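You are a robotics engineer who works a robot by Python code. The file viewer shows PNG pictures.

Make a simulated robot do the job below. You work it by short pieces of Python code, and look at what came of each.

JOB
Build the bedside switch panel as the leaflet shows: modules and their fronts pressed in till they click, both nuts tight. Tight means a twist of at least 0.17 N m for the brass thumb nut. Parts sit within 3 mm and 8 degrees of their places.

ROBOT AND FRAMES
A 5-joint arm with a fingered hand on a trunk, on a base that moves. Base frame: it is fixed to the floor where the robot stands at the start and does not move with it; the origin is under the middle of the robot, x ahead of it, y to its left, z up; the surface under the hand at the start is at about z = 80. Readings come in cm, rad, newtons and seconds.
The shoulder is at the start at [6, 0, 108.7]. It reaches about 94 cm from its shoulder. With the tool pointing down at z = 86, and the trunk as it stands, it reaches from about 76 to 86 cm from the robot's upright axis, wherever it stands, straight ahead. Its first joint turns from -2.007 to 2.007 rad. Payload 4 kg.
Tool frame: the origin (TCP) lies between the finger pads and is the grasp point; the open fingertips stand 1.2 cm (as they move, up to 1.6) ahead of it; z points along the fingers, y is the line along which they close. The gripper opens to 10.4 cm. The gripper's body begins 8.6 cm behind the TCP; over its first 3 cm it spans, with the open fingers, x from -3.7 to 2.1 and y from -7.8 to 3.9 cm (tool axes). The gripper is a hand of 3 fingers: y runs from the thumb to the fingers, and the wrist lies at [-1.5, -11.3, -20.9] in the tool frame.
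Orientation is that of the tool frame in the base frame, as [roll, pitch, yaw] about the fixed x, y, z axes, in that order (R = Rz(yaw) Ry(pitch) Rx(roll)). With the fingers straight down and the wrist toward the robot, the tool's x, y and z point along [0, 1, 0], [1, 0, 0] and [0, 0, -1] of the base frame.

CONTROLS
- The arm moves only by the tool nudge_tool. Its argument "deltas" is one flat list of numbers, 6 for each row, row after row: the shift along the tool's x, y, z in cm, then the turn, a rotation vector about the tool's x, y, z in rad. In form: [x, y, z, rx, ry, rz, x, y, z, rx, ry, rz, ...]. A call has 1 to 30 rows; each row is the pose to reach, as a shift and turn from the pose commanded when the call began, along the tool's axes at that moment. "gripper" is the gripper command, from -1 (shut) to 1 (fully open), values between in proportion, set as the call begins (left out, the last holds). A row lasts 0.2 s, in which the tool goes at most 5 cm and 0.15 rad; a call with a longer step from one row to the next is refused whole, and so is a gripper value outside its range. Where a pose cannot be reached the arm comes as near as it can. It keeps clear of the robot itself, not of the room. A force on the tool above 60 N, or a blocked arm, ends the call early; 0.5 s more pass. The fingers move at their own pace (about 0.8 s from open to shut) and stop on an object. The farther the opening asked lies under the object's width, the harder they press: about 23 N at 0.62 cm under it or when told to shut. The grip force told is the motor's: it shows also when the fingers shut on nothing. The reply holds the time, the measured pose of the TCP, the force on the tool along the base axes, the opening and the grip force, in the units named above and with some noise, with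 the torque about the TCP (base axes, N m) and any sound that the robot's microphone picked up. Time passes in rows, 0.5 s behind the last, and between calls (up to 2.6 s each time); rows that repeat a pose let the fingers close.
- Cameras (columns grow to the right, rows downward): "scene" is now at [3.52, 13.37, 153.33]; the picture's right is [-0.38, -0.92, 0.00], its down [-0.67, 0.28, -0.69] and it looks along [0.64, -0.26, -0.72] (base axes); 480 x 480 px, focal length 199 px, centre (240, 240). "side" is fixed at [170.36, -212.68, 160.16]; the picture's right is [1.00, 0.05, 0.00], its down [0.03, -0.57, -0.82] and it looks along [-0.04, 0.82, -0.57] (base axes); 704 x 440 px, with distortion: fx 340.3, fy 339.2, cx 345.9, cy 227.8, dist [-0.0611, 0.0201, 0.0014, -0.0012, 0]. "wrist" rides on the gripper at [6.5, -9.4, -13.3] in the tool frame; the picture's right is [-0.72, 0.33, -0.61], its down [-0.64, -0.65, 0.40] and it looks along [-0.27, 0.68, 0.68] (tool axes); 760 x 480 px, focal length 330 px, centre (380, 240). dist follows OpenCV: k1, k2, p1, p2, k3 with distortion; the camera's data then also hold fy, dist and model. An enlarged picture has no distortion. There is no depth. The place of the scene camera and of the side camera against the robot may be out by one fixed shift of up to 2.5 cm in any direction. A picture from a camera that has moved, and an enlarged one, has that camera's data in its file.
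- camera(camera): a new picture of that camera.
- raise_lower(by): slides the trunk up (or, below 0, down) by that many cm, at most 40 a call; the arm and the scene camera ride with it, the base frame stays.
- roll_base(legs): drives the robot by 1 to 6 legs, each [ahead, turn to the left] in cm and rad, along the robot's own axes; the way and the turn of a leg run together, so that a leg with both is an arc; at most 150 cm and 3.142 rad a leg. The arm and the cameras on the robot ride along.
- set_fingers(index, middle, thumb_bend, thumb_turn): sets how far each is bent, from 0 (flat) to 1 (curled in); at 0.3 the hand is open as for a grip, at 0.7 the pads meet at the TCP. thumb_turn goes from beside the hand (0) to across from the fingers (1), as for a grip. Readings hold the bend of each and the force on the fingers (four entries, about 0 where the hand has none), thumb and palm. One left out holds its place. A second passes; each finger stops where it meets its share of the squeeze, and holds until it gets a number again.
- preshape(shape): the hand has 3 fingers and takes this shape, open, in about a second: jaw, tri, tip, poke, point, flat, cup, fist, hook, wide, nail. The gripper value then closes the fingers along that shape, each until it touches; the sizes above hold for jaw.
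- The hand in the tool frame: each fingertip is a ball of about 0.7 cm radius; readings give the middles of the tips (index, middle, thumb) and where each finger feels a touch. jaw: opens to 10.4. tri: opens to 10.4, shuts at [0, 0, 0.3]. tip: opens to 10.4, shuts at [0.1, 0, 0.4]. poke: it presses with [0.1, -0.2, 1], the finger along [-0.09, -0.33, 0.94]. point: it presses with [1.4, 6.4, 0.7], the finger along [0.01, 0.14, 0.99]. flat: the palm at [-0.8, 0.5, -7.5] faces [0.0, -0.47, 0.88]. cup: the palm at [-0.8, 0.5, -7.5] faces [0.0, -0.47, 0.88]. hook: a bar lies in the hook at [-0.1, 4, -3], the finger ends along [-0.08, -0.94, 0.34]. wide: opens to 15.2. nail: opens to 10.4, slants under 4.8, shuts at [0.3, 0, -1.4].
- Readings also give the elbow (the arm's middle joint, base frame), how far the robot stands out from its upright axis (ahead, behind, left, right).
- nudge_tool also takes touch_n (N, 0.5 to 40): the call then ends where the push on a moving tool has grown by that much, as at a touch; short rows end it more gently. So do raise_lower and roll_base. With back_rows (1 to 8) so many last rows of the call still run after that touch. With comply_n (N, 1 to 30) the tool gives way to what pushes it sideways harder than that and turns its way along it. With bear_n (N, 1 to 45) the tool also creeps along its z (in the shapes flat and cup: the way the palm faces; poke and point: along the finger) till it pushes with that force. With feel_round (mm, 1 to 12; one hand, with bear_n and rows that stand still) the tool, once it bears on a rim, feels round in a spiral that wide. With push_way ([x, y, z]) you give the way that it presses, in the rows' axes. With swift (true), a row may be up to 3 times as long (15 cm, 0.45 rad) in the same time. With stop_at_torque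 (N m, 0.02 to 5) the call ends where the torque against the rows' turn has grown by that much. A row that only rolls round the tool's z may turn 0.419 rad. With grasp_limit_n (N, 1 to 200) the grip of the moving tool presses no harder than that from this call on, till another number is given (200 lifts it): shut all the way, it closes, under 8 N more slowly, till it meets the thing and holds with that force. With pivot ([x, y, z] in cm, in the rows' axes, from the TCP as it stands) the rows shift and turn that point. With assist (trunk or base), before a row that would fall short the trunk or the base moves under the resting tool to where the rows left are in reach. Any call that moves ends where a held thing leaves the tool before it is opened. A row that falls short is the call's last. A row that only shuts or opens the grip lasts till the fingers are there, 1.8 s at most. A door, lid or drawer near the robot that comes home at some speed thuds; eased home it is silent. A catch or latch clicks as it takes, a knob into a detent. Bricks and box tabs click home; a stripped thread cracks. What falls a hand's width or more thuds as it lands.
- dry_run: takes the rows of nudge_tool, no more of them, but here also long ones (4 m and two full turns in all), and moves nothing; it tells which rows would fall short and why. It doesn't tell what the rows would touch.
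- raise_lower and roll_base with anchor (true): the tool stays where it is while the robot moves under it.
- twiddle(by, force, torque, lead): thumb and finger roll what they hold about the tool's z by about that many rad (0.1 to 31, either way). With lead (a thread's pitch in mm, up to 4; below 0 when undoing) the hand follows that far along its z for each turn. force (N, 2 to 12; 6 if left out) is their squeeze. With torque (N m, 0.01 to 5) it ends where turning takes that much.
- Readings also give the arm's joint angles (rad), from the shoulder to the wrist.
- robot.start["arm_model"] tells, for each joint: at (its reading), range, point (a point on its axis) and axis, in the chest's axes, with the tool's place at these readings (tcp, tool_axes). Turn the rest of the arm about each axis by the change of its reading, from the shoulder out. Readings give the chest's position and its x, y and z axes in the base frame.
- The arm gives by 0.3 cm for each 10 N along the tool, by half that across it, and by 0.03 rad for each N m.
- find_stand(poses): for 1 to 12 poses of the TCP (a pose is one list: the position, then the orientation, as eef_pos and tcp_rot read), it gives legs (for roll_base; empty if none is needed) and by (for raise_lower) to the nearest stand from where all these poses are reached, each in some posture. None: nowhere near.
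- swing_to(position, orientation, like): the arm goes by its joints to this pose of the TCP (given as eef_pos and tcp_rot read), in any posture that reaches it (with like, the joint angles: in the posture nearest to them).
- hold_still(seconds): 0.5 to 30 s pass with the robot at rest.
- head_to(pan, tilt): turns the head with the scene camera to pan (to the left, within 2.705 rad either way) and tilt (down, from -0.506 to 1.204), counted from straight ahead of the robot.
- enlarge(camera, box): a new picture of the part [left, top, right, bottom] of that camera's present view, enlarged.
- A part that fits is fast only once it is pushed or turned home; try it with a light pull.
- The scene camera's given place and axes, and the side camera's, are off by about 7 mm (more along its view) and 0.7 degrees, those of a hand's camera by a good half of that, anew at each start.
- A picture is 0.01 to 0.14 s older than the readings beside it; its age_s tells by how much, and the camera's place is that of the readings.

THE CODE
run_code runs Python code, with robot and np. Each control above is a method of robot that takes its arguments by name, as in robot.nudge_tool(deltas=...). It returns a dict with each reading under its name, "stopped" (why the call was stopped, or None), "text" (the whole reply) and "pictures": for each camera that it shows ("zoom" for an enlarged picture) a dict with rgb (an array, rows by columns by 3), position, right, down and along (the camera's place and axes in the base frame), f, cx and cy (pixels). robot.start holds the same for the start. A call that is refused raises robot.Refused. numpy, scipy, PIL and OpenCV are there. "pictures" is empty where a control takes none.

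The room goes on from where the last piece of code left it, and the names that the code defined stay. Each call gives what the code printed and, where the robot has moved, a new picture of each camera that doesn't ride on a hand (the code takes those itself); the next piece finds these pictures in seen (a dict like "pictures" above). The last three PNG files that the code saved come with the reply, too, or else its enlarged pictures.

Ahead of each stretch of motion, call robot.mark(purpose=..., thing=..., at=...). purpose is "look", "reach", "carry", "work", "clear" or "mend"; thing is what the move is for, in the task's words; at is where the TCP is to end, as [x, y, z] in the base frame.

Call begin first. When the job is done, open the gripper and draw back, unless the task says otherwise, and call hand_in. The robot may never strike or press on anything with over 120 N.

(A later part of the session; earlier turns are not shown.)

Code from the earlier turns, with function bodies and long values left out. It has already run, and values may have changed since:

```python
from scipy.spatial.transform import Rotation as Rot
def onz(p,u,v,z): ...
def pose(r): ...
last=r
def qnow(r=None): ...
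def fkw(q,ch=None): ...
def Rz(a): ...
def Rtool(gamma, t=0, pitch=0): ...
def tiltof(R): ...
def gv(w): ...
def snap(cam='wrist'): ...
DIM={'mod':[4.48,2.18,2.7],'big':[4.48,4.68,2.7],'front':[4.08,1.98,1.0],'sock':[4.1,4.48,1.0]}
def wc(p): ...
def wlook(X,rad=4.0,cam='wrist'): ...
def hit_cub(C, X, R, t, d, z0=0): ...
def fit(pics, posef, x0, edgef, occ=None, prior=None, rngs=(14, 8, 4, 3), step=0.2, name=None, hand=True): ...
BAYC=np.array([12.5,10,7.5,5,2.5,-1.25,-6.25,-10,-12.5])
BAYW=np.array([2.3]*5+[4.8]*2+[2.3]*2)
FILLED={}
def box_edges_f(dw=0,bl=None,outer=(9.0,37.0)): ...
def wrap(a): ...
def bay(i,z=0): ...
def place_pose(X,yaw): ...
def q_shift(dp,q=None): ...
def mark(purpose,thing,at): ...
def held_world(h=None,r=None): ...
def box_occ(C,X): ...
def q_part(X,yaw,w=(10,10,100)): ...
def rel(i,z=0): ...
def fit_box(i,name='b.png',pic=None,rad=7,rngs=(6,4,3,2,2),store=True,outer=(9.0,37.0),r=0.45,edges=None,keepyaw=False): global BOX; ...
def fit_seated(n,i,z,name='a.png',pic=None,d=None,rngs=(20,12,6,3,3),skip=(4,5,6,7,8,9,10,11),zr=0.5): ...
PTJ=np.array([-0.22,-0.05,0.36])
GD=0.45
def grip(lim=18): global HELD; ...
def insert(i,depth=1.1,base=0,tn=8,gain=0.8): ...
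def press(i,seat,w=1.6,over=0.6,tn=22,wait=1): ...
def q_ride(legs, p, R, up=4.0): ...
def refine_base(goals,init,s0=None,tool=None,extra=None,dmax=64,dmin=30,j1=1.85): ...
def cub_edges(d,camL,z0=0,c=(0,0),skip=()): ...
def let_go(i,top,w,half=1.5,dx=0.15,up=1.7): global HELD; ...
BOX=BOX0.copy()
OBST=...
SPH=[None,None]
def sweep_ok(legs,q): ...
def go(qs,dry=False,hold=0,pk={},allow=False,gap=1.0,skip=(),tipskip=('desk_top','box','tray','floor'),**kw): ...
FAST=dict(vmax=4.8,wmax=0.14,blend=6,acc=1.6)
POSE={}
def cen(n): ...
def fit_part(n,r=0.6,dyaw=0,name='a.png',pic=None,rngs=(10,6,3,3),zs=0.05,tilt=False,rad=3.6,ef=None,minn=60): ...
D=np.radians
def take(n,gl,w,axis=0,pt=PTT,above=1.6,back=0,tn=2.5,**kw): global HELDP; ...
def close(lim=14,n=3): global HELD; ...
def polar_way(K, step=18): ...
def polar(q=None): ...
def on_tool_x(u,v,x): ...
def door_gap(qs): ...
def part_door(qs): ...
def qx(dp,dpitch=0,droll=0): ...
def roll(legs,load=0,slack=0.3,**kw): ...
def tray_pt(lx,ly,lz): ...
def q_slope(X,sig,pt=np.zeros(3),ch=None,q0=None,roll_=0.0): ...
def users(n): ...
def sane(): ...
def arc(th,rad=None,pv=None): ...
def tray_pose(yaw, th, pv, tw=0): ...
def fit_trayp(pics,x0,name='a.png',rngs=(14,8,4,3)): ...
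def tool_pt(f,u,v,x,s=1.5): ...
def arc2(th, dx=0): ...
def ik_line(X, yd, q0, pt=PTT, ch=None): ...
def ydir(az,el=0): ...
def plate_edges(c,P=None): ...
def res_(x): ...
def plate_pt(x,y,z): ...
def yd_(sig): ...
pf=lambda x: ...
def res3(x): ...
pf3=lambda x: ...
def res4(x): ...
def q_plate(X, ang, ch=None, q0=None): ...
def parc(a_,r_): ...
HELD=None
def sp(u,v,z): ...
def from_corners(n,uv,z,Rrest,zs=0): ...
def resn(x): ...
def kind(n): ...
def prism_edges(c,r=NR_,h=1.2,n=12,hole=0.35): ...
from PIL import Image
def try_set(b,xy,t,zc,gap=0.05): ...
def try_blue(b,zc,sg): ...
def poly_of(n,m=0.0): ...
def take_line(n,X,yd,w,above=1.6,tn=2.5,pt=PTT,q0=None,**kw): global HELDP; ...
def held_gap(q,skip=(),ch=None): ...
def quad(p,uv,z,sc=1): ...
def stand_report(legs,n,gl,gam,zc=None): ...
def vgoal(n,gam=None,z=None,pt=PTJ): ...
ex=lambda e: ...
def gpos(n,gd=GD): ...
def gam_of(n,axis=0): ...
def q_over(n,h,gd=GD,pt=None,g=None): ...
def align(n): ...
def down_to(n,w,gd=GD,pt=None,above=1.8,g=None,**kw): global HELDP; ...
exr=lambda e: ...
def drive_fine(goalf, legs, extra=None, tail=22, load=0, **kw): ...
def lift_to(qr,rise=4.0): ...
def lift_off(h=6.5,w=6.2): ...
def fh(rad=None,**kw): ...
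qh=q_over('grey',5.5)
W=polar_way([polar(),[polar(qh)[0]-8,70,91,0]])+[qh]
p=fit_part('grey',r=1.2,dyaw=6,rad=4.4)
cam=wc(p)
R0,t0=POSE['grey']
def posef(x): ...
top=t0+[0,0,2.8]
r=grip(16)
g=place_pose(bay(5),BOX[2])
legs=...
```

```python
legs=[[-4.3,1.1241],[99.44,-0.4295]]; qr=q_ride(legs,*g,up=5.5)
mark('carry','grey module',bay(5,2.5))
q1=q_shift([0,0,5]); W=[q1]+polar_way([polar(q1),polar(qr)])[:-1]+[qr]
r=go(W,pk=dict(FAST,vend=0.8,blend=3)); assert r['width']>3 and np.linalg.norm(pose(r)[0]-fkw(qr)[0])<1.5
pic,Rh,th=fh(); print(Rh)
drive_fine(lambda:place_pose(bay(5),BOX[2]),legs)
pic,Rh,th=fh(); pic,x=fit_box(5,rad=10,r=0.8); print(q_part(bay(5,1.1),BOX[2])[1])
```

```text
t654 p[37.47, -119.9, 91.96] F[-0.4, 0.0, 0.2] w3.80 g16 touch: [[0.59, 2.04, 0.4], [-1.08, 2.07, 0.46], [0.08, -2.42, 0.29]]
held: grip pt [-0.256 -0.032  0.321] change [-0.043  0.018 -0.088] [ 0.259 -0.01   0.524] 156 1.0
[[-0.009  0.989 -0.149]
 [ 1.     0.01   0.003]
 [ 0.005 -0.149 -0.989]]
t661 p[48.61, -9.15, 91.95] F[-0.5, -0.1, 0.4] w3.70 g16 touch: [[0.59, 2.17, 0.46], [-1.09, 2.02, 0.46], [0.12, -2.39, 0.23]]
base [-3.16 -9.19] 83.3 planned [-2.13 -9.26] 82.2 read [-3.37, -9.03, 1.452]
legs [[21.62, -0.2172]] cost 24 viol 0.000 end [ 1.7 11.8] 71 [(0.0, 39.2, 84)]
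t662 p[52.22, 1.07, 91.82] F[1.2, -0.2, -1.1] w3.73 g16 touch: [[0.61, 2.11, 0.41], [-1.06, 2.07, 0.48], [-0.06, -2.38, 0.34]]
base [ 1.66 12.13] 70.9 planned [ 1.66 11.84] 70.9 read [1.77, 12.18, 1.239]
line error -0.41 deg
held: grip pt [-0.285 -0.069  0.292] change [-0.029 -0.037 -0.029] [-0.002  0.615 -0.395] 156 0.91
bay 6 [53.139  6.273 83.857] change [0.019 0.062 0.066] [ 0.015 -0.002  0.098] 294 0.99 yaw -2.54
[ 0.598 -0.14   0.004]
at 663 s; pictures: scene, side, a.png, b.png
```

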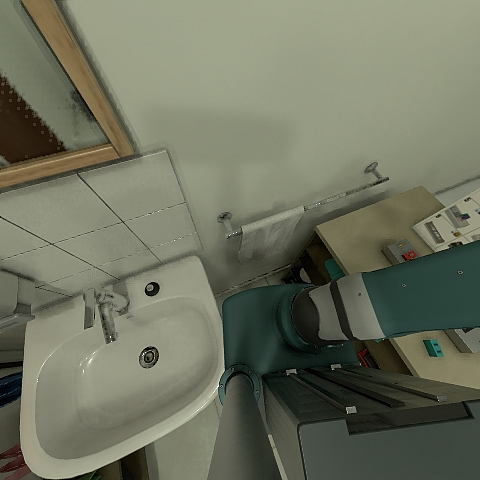

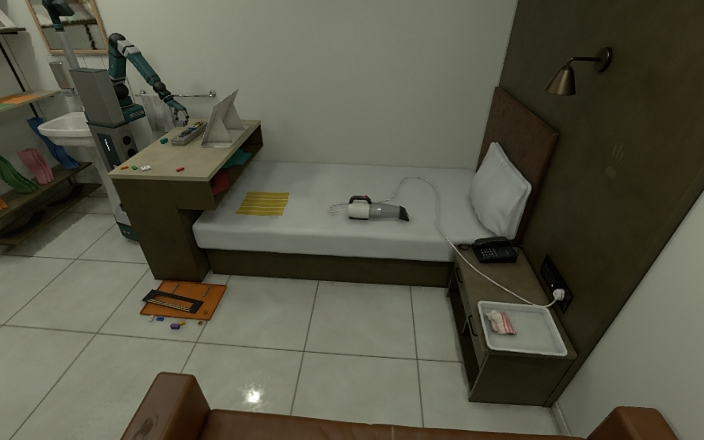

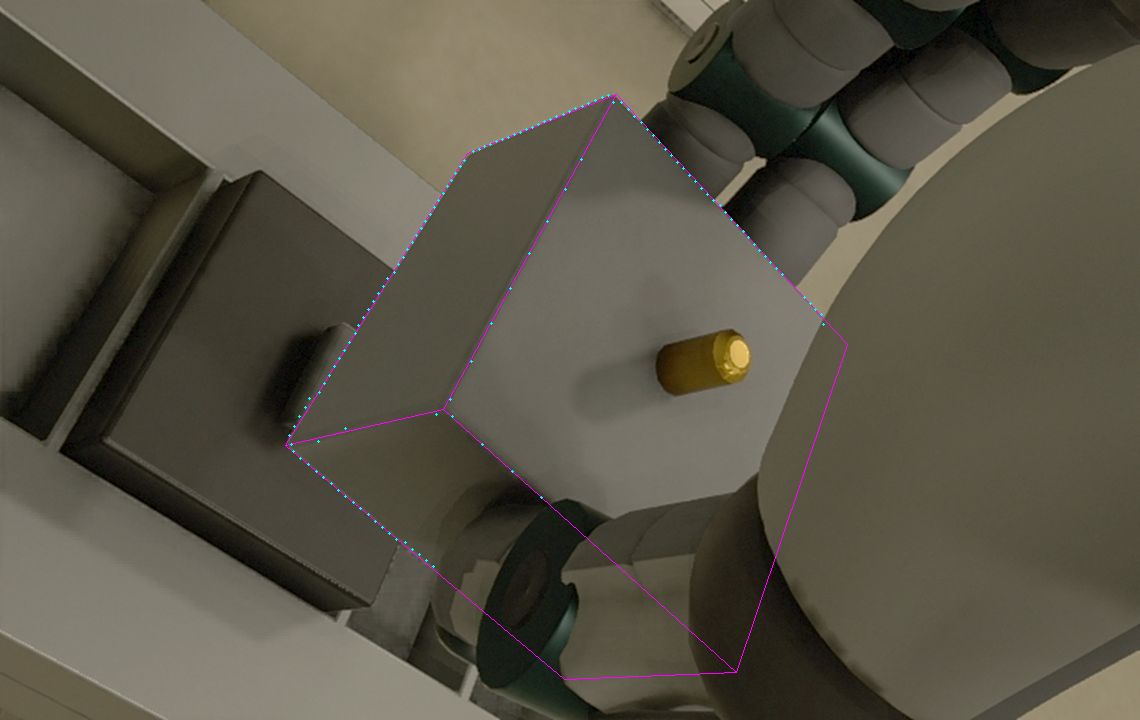

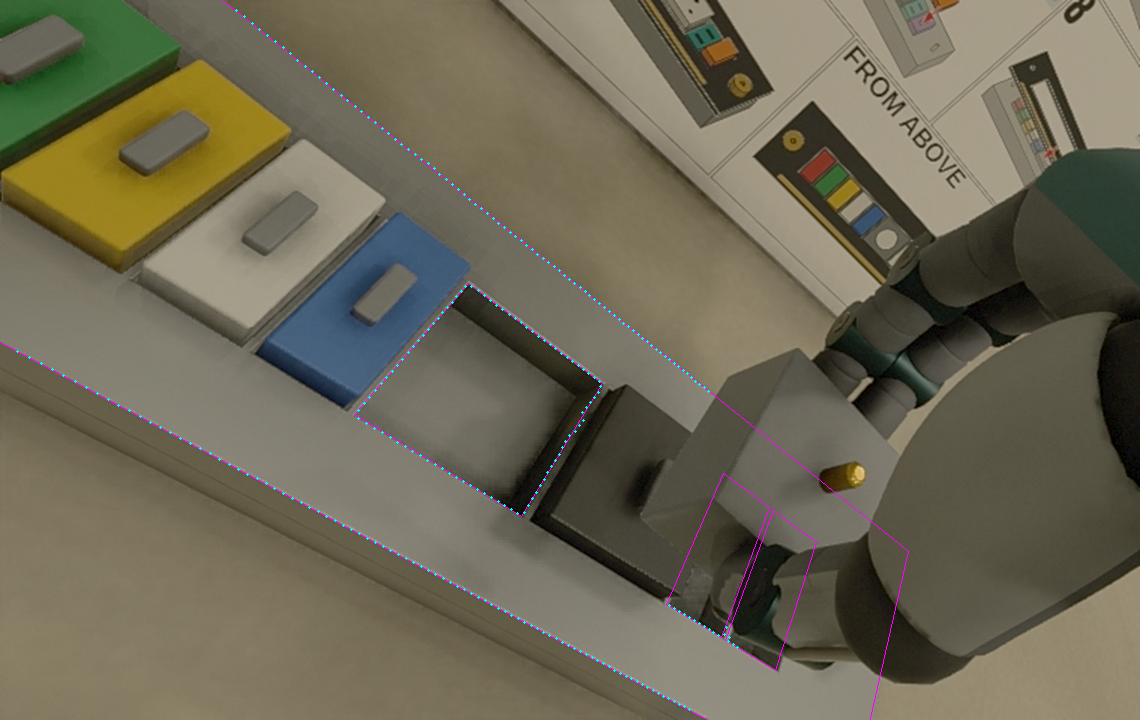

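```python
qa,er=q_part(bay(5,3.5),BOX[2]); qb,_=q_part(bay(5,1.8),BOX[2]); qc,_=q_part(bay(5,0.6),BOX[2])
r=go([qa,qb,qc],pk=dict(vmax=3,vend=0.3,acc=0.5,blend=1.0),hold=1)
pic,Rh,th=fh(); pic,x=fit_box(5,rad=9); print(rel(5))
```

```text
t664 p[53.24, 6.39, 87.04] F[0.6, -0.6, -1.1] w3.73 g15 touch: [[0.62, 2.13, 0.44], [-1.02, 2.05, 0.47], [-0.03, -2.43, 0.28]]
held: grip pt [-0.301 -0.031  0.343] change [-0.016  0.038  0.051] [-0.249  0.038 -0.081] 156 0.87
bay 6 [53.161  6.048 83.896] change [ 0.022 -0.225  0.039] [-0.027  0.008 -0.04 ] 195 1.0 yaw -2.58
(array([0.04 , 0.024, 0.55 ]), array([ 0.682, -0.143,  0.101]))
at 664 s; pictures: scene, side, a.png, b.png
```

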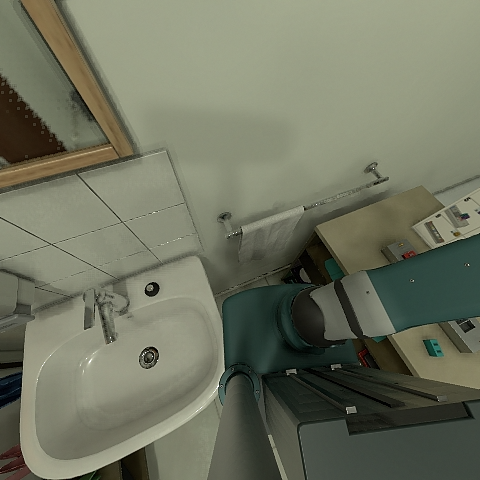

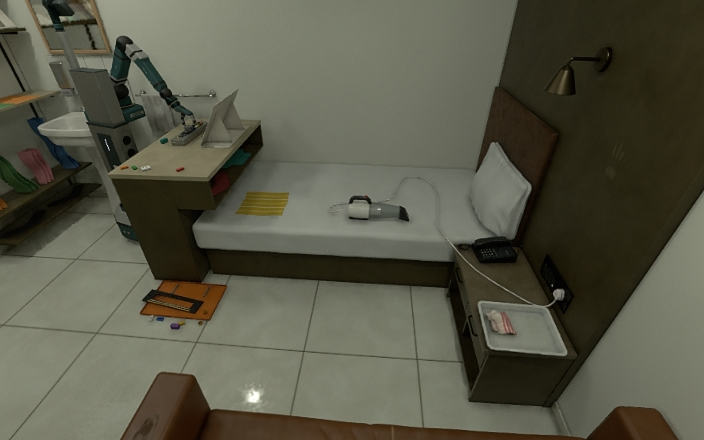

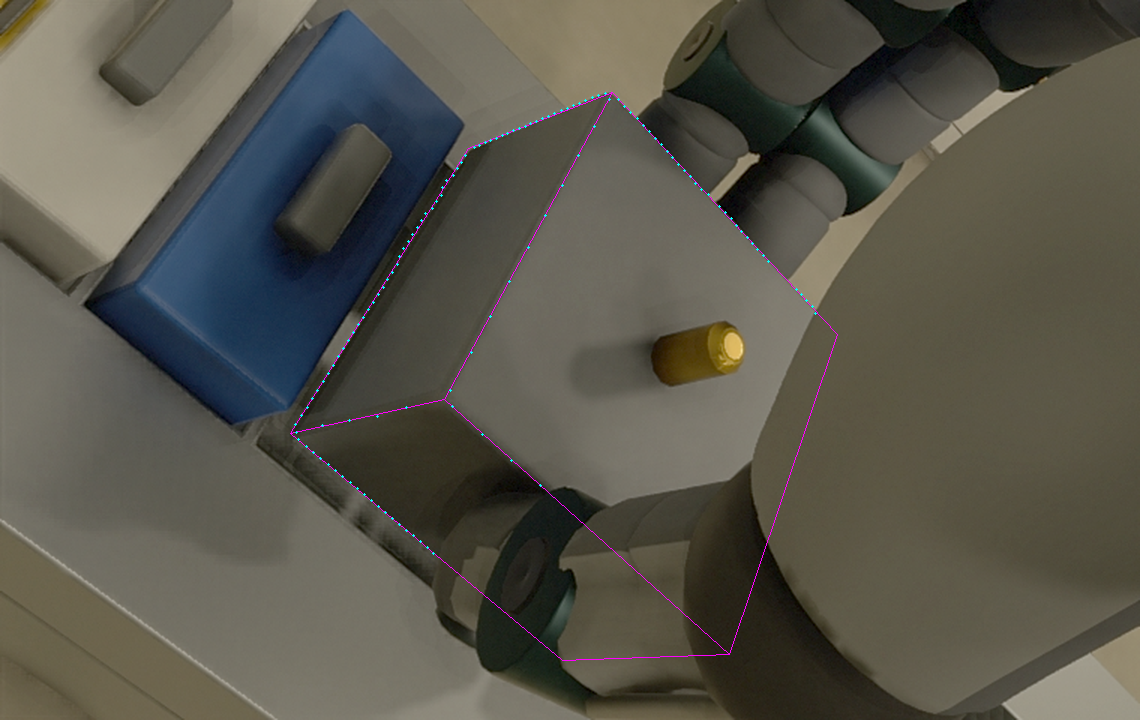

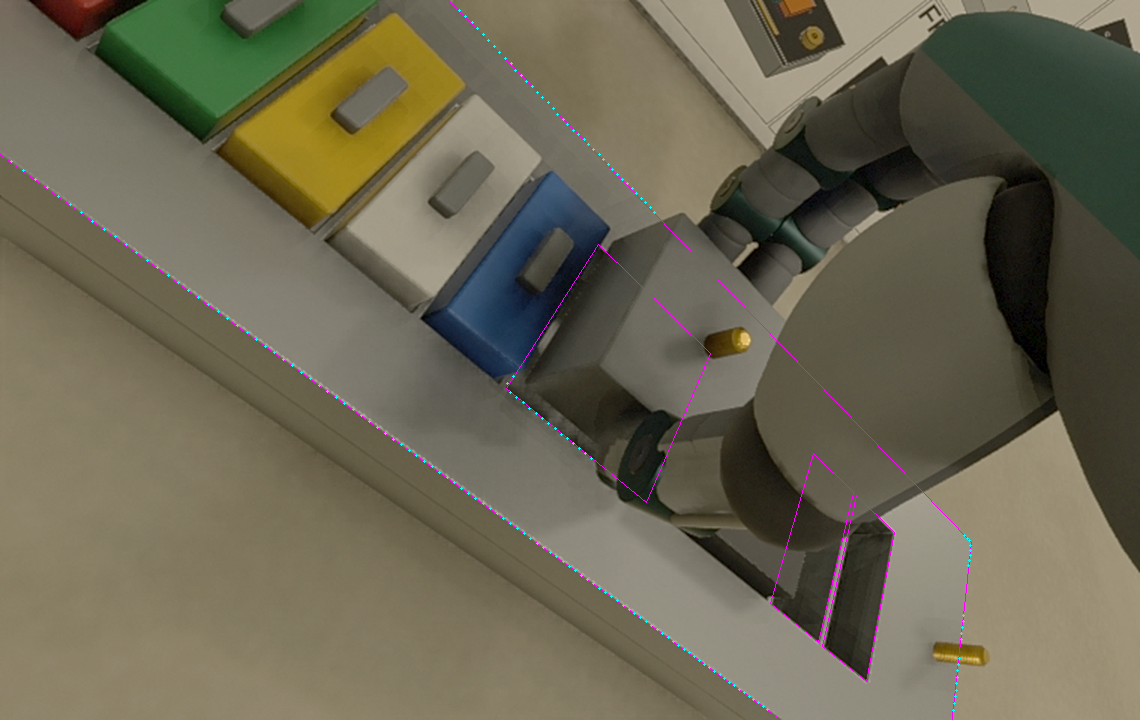

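```python
def box_edges2(camL,outer=(9.0,37.0),excl=()):
    out=box_edges_f(outer=outer)(camL)
    for i,(n,h) in FILLED.items():
        if i in excl: continue
        if n=='knob': n,h='grey',1.0
        d=DIM[kind(n)]; out+=cub_edges([d[0],d[1],1.0],camL,z0=h-1.0,c=(0,BAYC[i]),skip=(4,5,6,7,8,9,10,11))
    return out
_box_occ_old=box_occ
def box_occ(C,X):
    m=np.zeros(len(X),bool)
    if HELD: Rw,tw=held_world(); m|=hit_cub(C,X,Rw,tw,np.array(DIM[kind(HELD['n'])])+0.25,-0.12)
    zrel=X[:,2]-BOX[3]
    for i,(n,h) in FILLED.items():
        if n=='knob': m|=hit_cub(C,X,Rz(BOX[2]),bay(i,1.0),[3.1,3.1,h-0.9]); n,h='grey',1.0
        own=(np.abs((X-bay(i))@Rz(BOX[2])[:,1])<BAYW[i]/2+0.05)&(zrel>h-0.45)
        m|=hit_cub(C,X,Rz(BOX[2]),bay(i),[4.7,BAYW[i]+0.1,h+0.1])&~own&~((zrel>h-0.45))
    return m
def fb(i,rad=9,r=0.45,**kw): return fit_box(i,rad=rad,r=r,edges=box_edges2,**kw)
pic,x=fb(5,rad=9); print(rel(5))
```

```text
bay 6 [53.161  6.128 83.903] change [-0.     0.08   0.007] [-0.124  0.026 -0.022] 340 1.0 yaw -2.60
(array([ 0.044, -0.056,  0.542]), array([ 0.682, -0.142,  0.124]))
at 664 s; pictures: b.png
```

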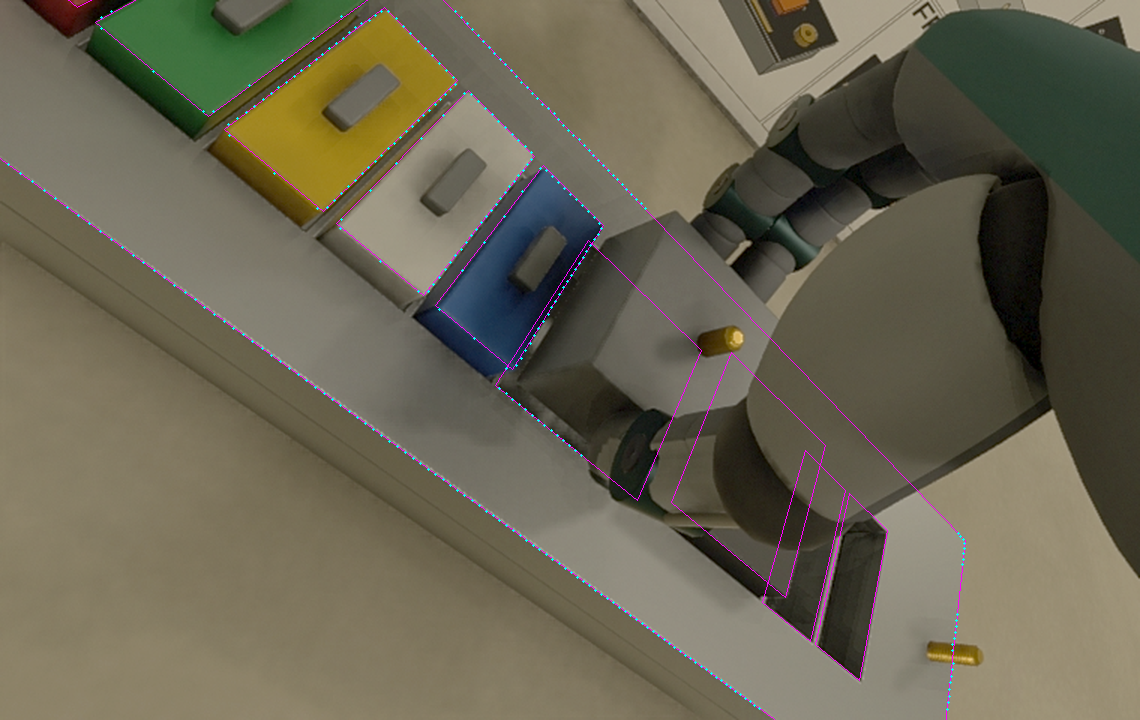

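```python
mark('work','grey module',bay(5,1.4))
dep=insert(5,gain=.95); print(dep)
assert dep>0.7
r=let_go(5,2.8-dep,5.6,up=1.8)
r=press(5,1.0,w=1.7); print(r.get('heard'),r['stopped'])
```

```text
t666 p[53.41, 6.47, 85.98] F[-0.9, -0.7, 0.0] w3.68 g16 touch: [[0.44, 2.18, 0.41], [-0.95, 2.13, 0.45], [0.05, -2.4, 0.27]] stopped: stopped in row 6: the force on the tool changed by as much as was asked; the commanded pose now lies on the ro
   sank 1.06 of 1.64
0.5177415701235759
Traceback (most recent call last):
  File "code264", line 3, in <module>
    assert dep>0.7
           ^^^^^^^
AssertionError
at 666 s; pictures: scene, side
```

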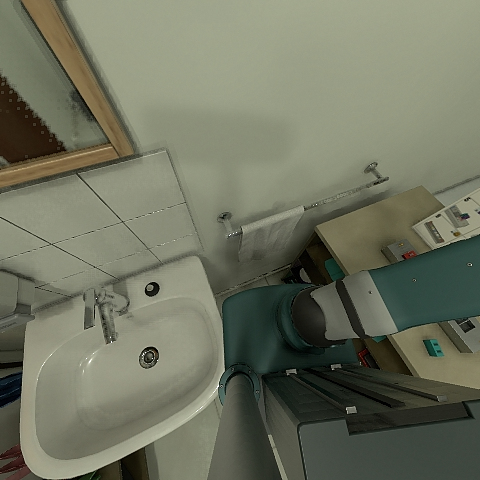

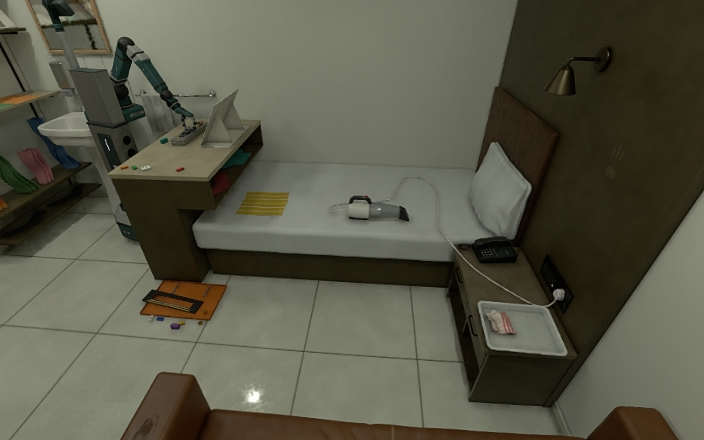

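```python
pic,x=fb(5,rad=9); print(rel(5), last['contact_force'])
p=wlook(bay(5,0.3)+[-0.5,1.5,0],3.5); Image.fromarray(np.clip((p['rgb']/255.)**0.7*255*1.1,0,255).astype(np.uint8)).resize((1140,720)).save('c.png')
```

```text
bay 6 [53.304  6.181 83.97 ] change [0.143 0.053 0.066] [-0.135  0.071 -0.028] 370 1.0 yaw -2.63
(array([ 0.069, -0.028, -0.584]), array([ 0.682, -0.142,  0.152])) [-0.9, -0.7, 0.0]
at 666 s; pictures: b.png, c.png
```

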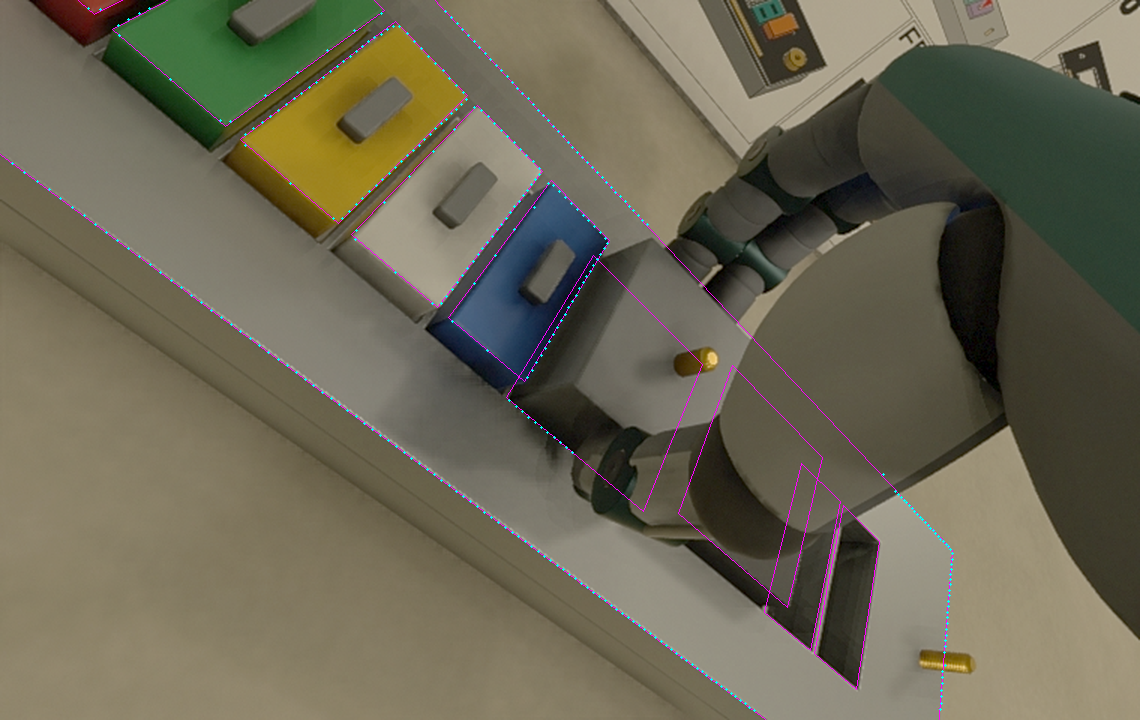

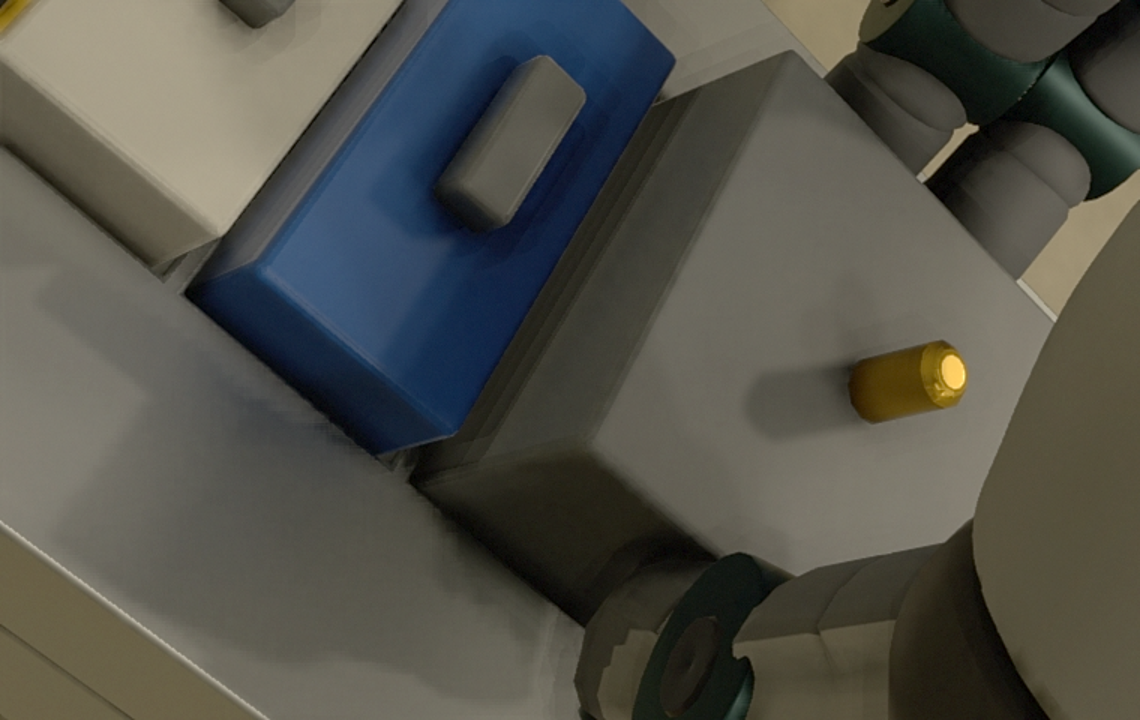

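```python
z0=pose(last)[0][2]
r=go([q_shift([0,0,-0.55])],touch_n=8,pk=dict(vmax=0.35,vend=0.2,acc=0.3,blend=0.1)); dep=0.55+z0-pose(last)[0][2]; print(dep)
assert dep>0.8
r=let_go(5,2.8-dep,5.6,up=1.8)
r=press(5,0.95,w=1.7); print(r.get('heard'),r['stopped'])
```

```text
t667 p[53.31, 6.57, 85.64] F[1.7, -0.2, 2.0] w3.69 g16 touch: [[0.5, 2.07, 0.37], [-1.03, 2.18, 0.45], [-0.18, -2.33, 0.42]]
0.8900000000000006
t669 p[53.31, 6.58, 87.53] F[-0.9, 0.1, -0.1] w5.68 g0
t672 p[53.45, 6.65, 86.23] F[-3.4, 0.7, 18.5] w1.73 g0 touch: [[1.04, 1.69, 1.13], [-0.75, 1.29, 1.24], [0.34, -1.99, 1.23]] heard: snap
   forces [1.0, 1.7, 0.0, 0.0, 16.3, 0.0]
snap None
at 671 s; pictures: scene, side
```

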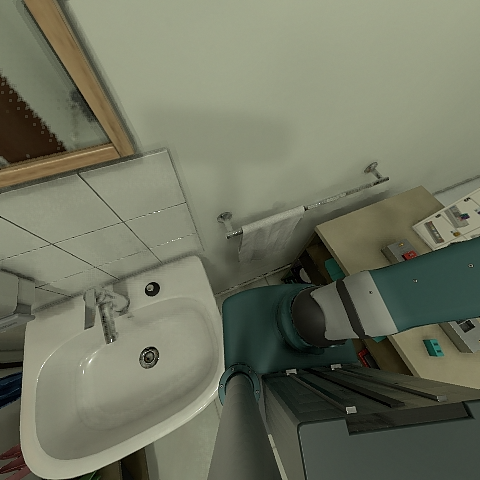

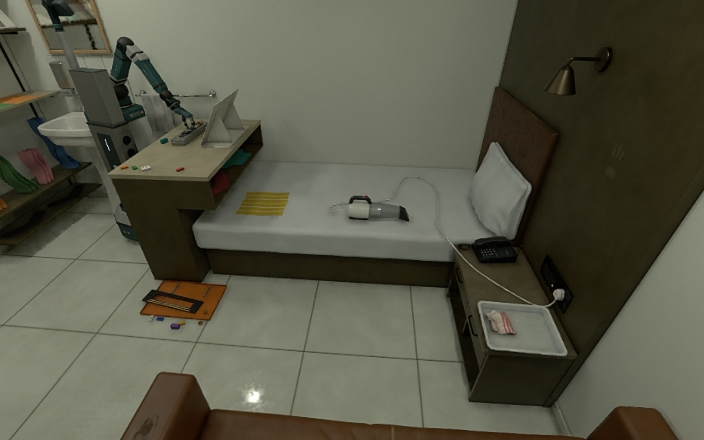

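```python
FILLED[5]=('grey',1.0); mark('clear','grey module',pose(last)[0]+[0,0,6])
r=lift_off(7)
pic,x=fb(5,rad=9,r=0.6); z=fit_seated('grey',5,1.0); z=fit_seated('blue',4,1.0,name=None)
print(POSE['teal'])
OBST['teal']=(poly_of('teal'),80,82.8)
p=wlook(cen('teal'),8,'scene'); Image.fromarray(p['rgb']).resize((720,720)).save('c.png')
def tgoal(n,gam,t,gd=GD,pt=PTJ):
    Rg=Rtool(D(gam),D(t)); return gpos(n,gd)-Rg@np.array(pt),Rg
gT=tgoal('teal',70.8,-11.5)
for init in ([[-85,0.5]],[[-40,0.3],[-45,0.1]]):
    SPH[1]=None; l=refine_base([(*gT,0.03)],init,tool=qnow(),dmax=66,dmin=40)
```

```text
t673 p[53.43, 6.62, 92.47] F[-0.1, 0.8, -0.2] w6.38 g0
bay 6 [53.221  6.152 83.88 ] change [-0.082 -0.03  -0.09 ] [0.018 0.068 0.109] 442 0.95 yaw -2.52
grey top above box 1.06 side offset 0.04 yaw 0.5 78 0.97
blue top above box 1.02 side offset 0.02 yaw 0.3 70 0.8
(array([[ 0.329, -0.944,  0.   ],
       [ 0.944,  0.329,  0.   ],
       [ 0.   ,  0.   ,  1.   ]]), array([40.114, -5.871, 80.051]))
legs [[-85.74, 0.5853]] cost 87 viol -0.000 end [ -1.7 -72.5] 104 [(-1.7, 63.0, 50)]
legs [[-38.55, 0.3072], [-46.33, 0.201]] cost 86 viol -0.000 end [ -1.7 -71.9] 100 [(-1.7, 62.2, 46)]
at 673 s; pictures: scene, side, b.png, a.png, c.png
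```

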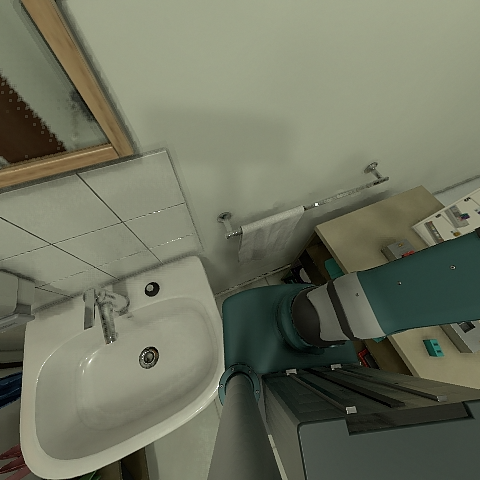

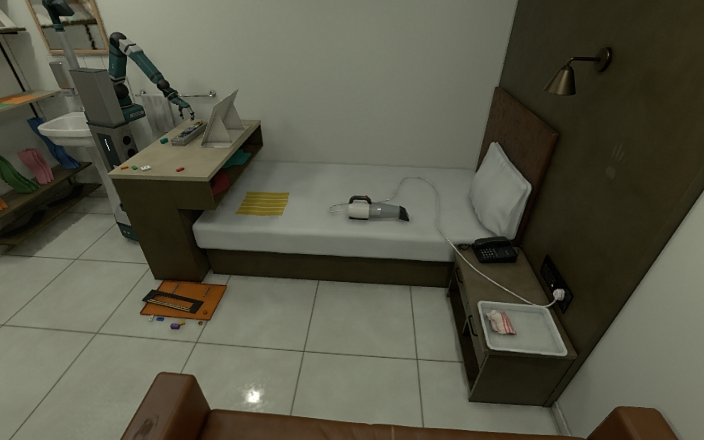

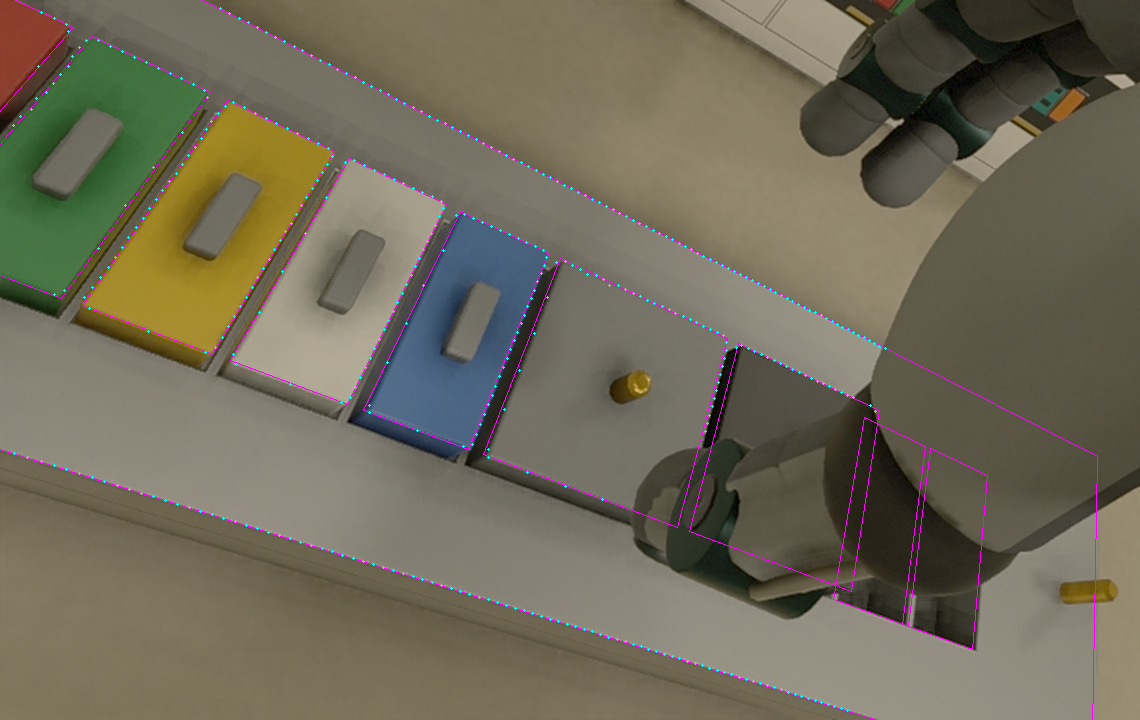

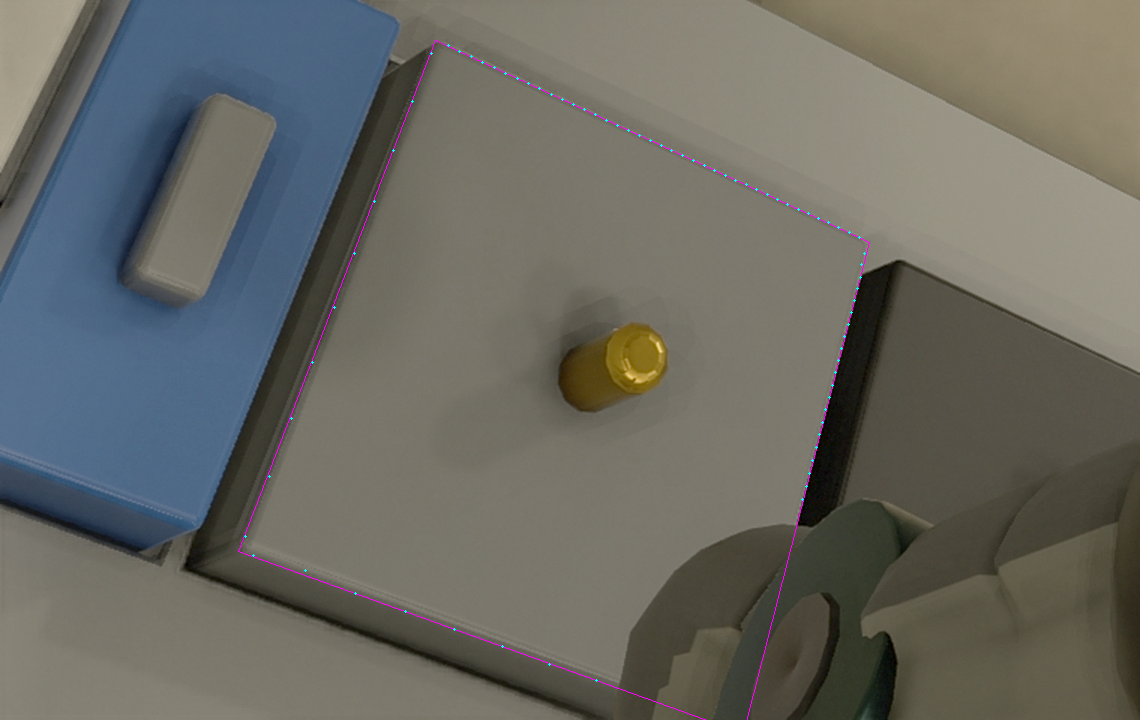

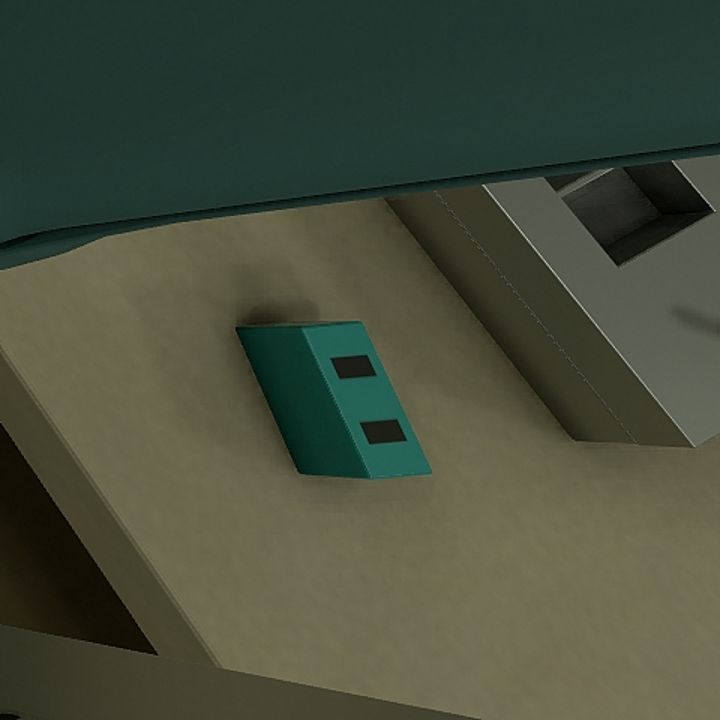

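```python
mark('reach','teal USB module',gpos('teal'))
legs=[[-85.74,0.5853]]; print(sweep_ok(legs,qnow()))
r=roll(legs)
qh=q_over('teal',5.5); print(qh.round(2),tiltof(fkw(qh)[1]))
r=go([q_over('teal',8.5)*0.75+qnow()*0.25,qh],pk=dict(FAST,vend=0.8),gripper=gv(6.2))
p=fit_part('teal',r=0.8,dyaw=4)
```

```text
True
t678 p[44.55, -47.42, 92.35] F[0.7, 0.5, -0.4] w6.38 g0
base [ -1.27 -71.84] 104.8 planned [ -1.7  -72.48] 104.4 read [-1.38, -71.61, 1.836]
[ 0.88  0.95  1.16  0.35 -0.36] -12.651846407698761
t680 p[39.86, -5.67, 88.37] F[-0.3, 0.7, -0.9] w6.38 g0
teal centre [40.405 -5.763 81.097] moved [ 0.291  0.107 -0.354] turn [-0.8] x axis az 70.0 201 0.99
at 680 s; pictures: scene, side, a.png
```

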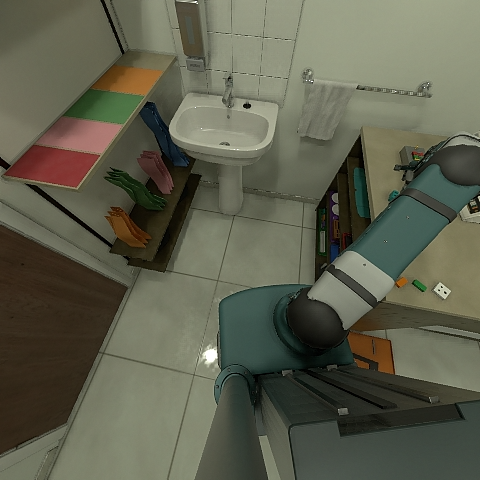

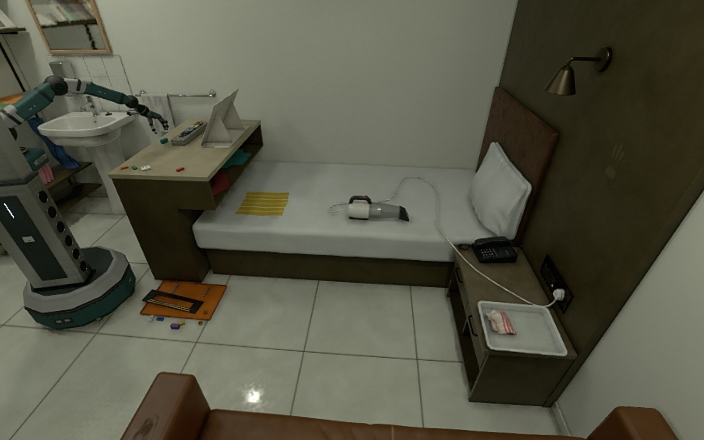

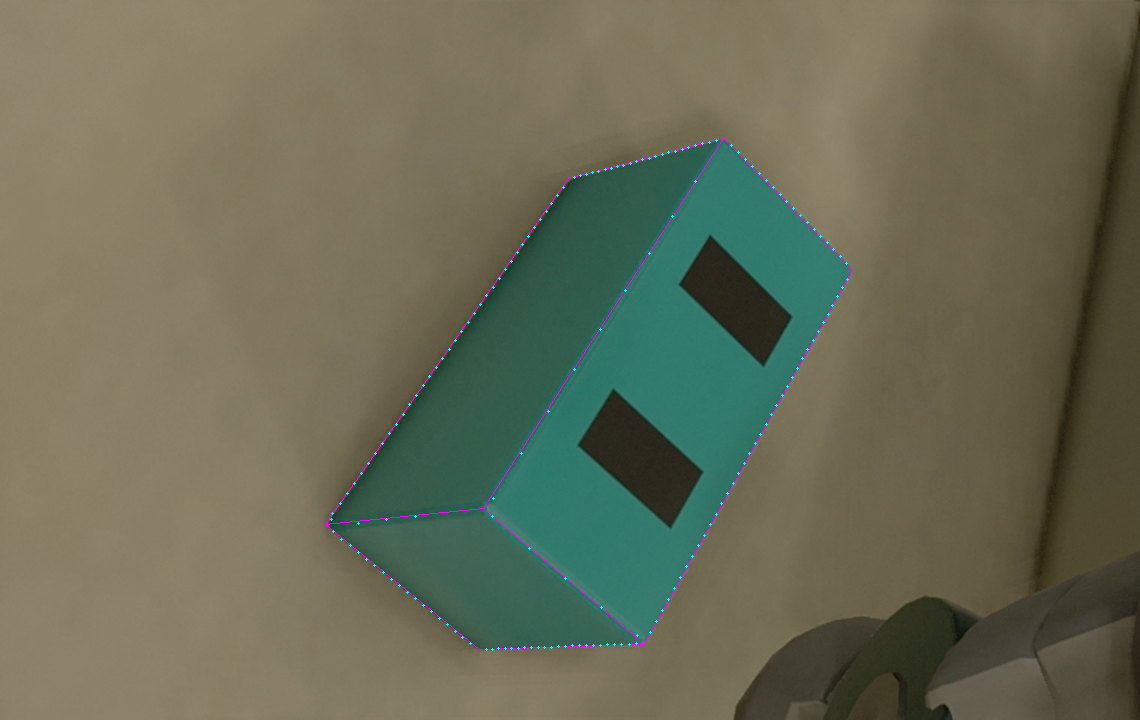

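```python
align('teal'); r=down_to('teal',6.0,gd=0.55,gap=0.5)
r=grip(16); print(r['fingertips']); POSE.pop('teal')
g=place_pose(bay(7),BOX[2])
SPH[1]=None; legs=refine_base([(*g,0)],[[78,-0.5]],extra=lambda e:5*abs(wrap(e[2]-D(75))))
qr=q_ride(legs,*g,up=5.5); print(qr.round(2),sweep_ok(legs,qr)); assert sweep_ok(legs,qr)
mark('carry','teal USB module',bay(7,2.5))
q1=q_shift([0,0,5]); W=[q1]+polar_way([polar(q1),polar(qr)])[:-1]+[qr]
r=go(W,pk=dict(FAST,vend=0.8,blend=3)); assert r['width']>3 and np.linalg.norm(pose(r)[0]-fkw(qr)[0])<1.5
pic,Rh,th=fh(); print(Rh)
drive_fine(lambda:place_pose(bay(7),BOX[2]),legs)
pic,Rh,th=fh(); pic,x=fb(7,rad=10,r=0.8); print(q_part(bay(7,1.1),BOX[2])[1])
```

```text
tilt -12.2
t682 p[40.2, -5.77, 82.17] F[-0.1, -0.4, -0.3] w6.04 g0
   miss [ 0.05 -0.15 -0.08] [[0.62, 3.68, 0.41], [-1.06, 3.71, 0.41], [0.0, -3.78, 0.29]]
t684 p[40.2, -5.72, 82.16] F[0.08, 0.08, 0.05] w3.93 g16 touch: [[0.55, 2.18, 0.4], [-1.08, 2.15, 0.42], [0.01, -2.28, 0.24]]
   forces [10.0, 5.3, 0.0, 0.1, 15.3, 0.0]
[[0.61, 2.6, 0.36], [-1.09, 2.66, 0.35], [0.07, -2.76, 0.29]]
legs [[81.42, -0.55]] cost 83 viol 0.000 end [-0.   8.5] 73 [(0.0, 42.1, 91)]
[ 1.6   0.4   2.05  0.02 -0.34] True
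t687 p[49.31, -53.43, 92.13] F[-1.1, 0.1, 0.0] w3.76 g16 touch: [[0.49, 2.22, 0.41], [-1.0, 2.12, 0.4], [-0.02, -2.29, 0.33]]
held: grip pt [-0.298  0.02   0.073] change [-0.068  0.07  -0.239] [-0.115 -0.146  0.263] 149 0.92
[[-0.005  0.978 -0.209]
 [ 1.     0.004 -0.003]
 [-0.002 -0.209 -0.978]]
t691 p[49.21, -15.53, 92.19] F[0.2, 0.0, -0.6] w3.78 g16 touch: [[0.47, 2.09, 0.46], [-1.19, 2.02, 0.28], [-0.07, -2.44, 0.35]]
base [ -4.61 -12.85] 81.9 planned [ -4.7  -13.02] 81.9 read [-4.72, -12.77, 1.431]
legs [[21.5, -0.1486]] cost 22 viol -0.000 end [-0.   8.1] 73 [(0.0, 42.0, 91)]
t693 p[52.62, -2.76, 92.16] F[0.0, -0.1, 0.5] w3.69 g16 touch: [[0.58, 2.07, 0.4], [-1.02, 2.09, 0.43], [-0.02, -2.42, 0.23]]
base [-0.23  7.88] 73.4 planned [-0.01  8.14] 73.4 read [-0.25, 7.99, 1.28]
line error 0.43 deg
held: grip pt [-0.235 -0.065  0.068] change [ 0.063 -0.085 -0.005] [-0.778 -1.209 -0.546] 155 0.9
bay 8 [52.772 -2.683 84.018] change [-0.065 -0.093  0.138] [-0.067  0.103 -0.036] 414 0.99 yaw -2.55
[-0.295  0.095 -0.002]
at 693 s; pictures: scene, side, a.png, b.png
```

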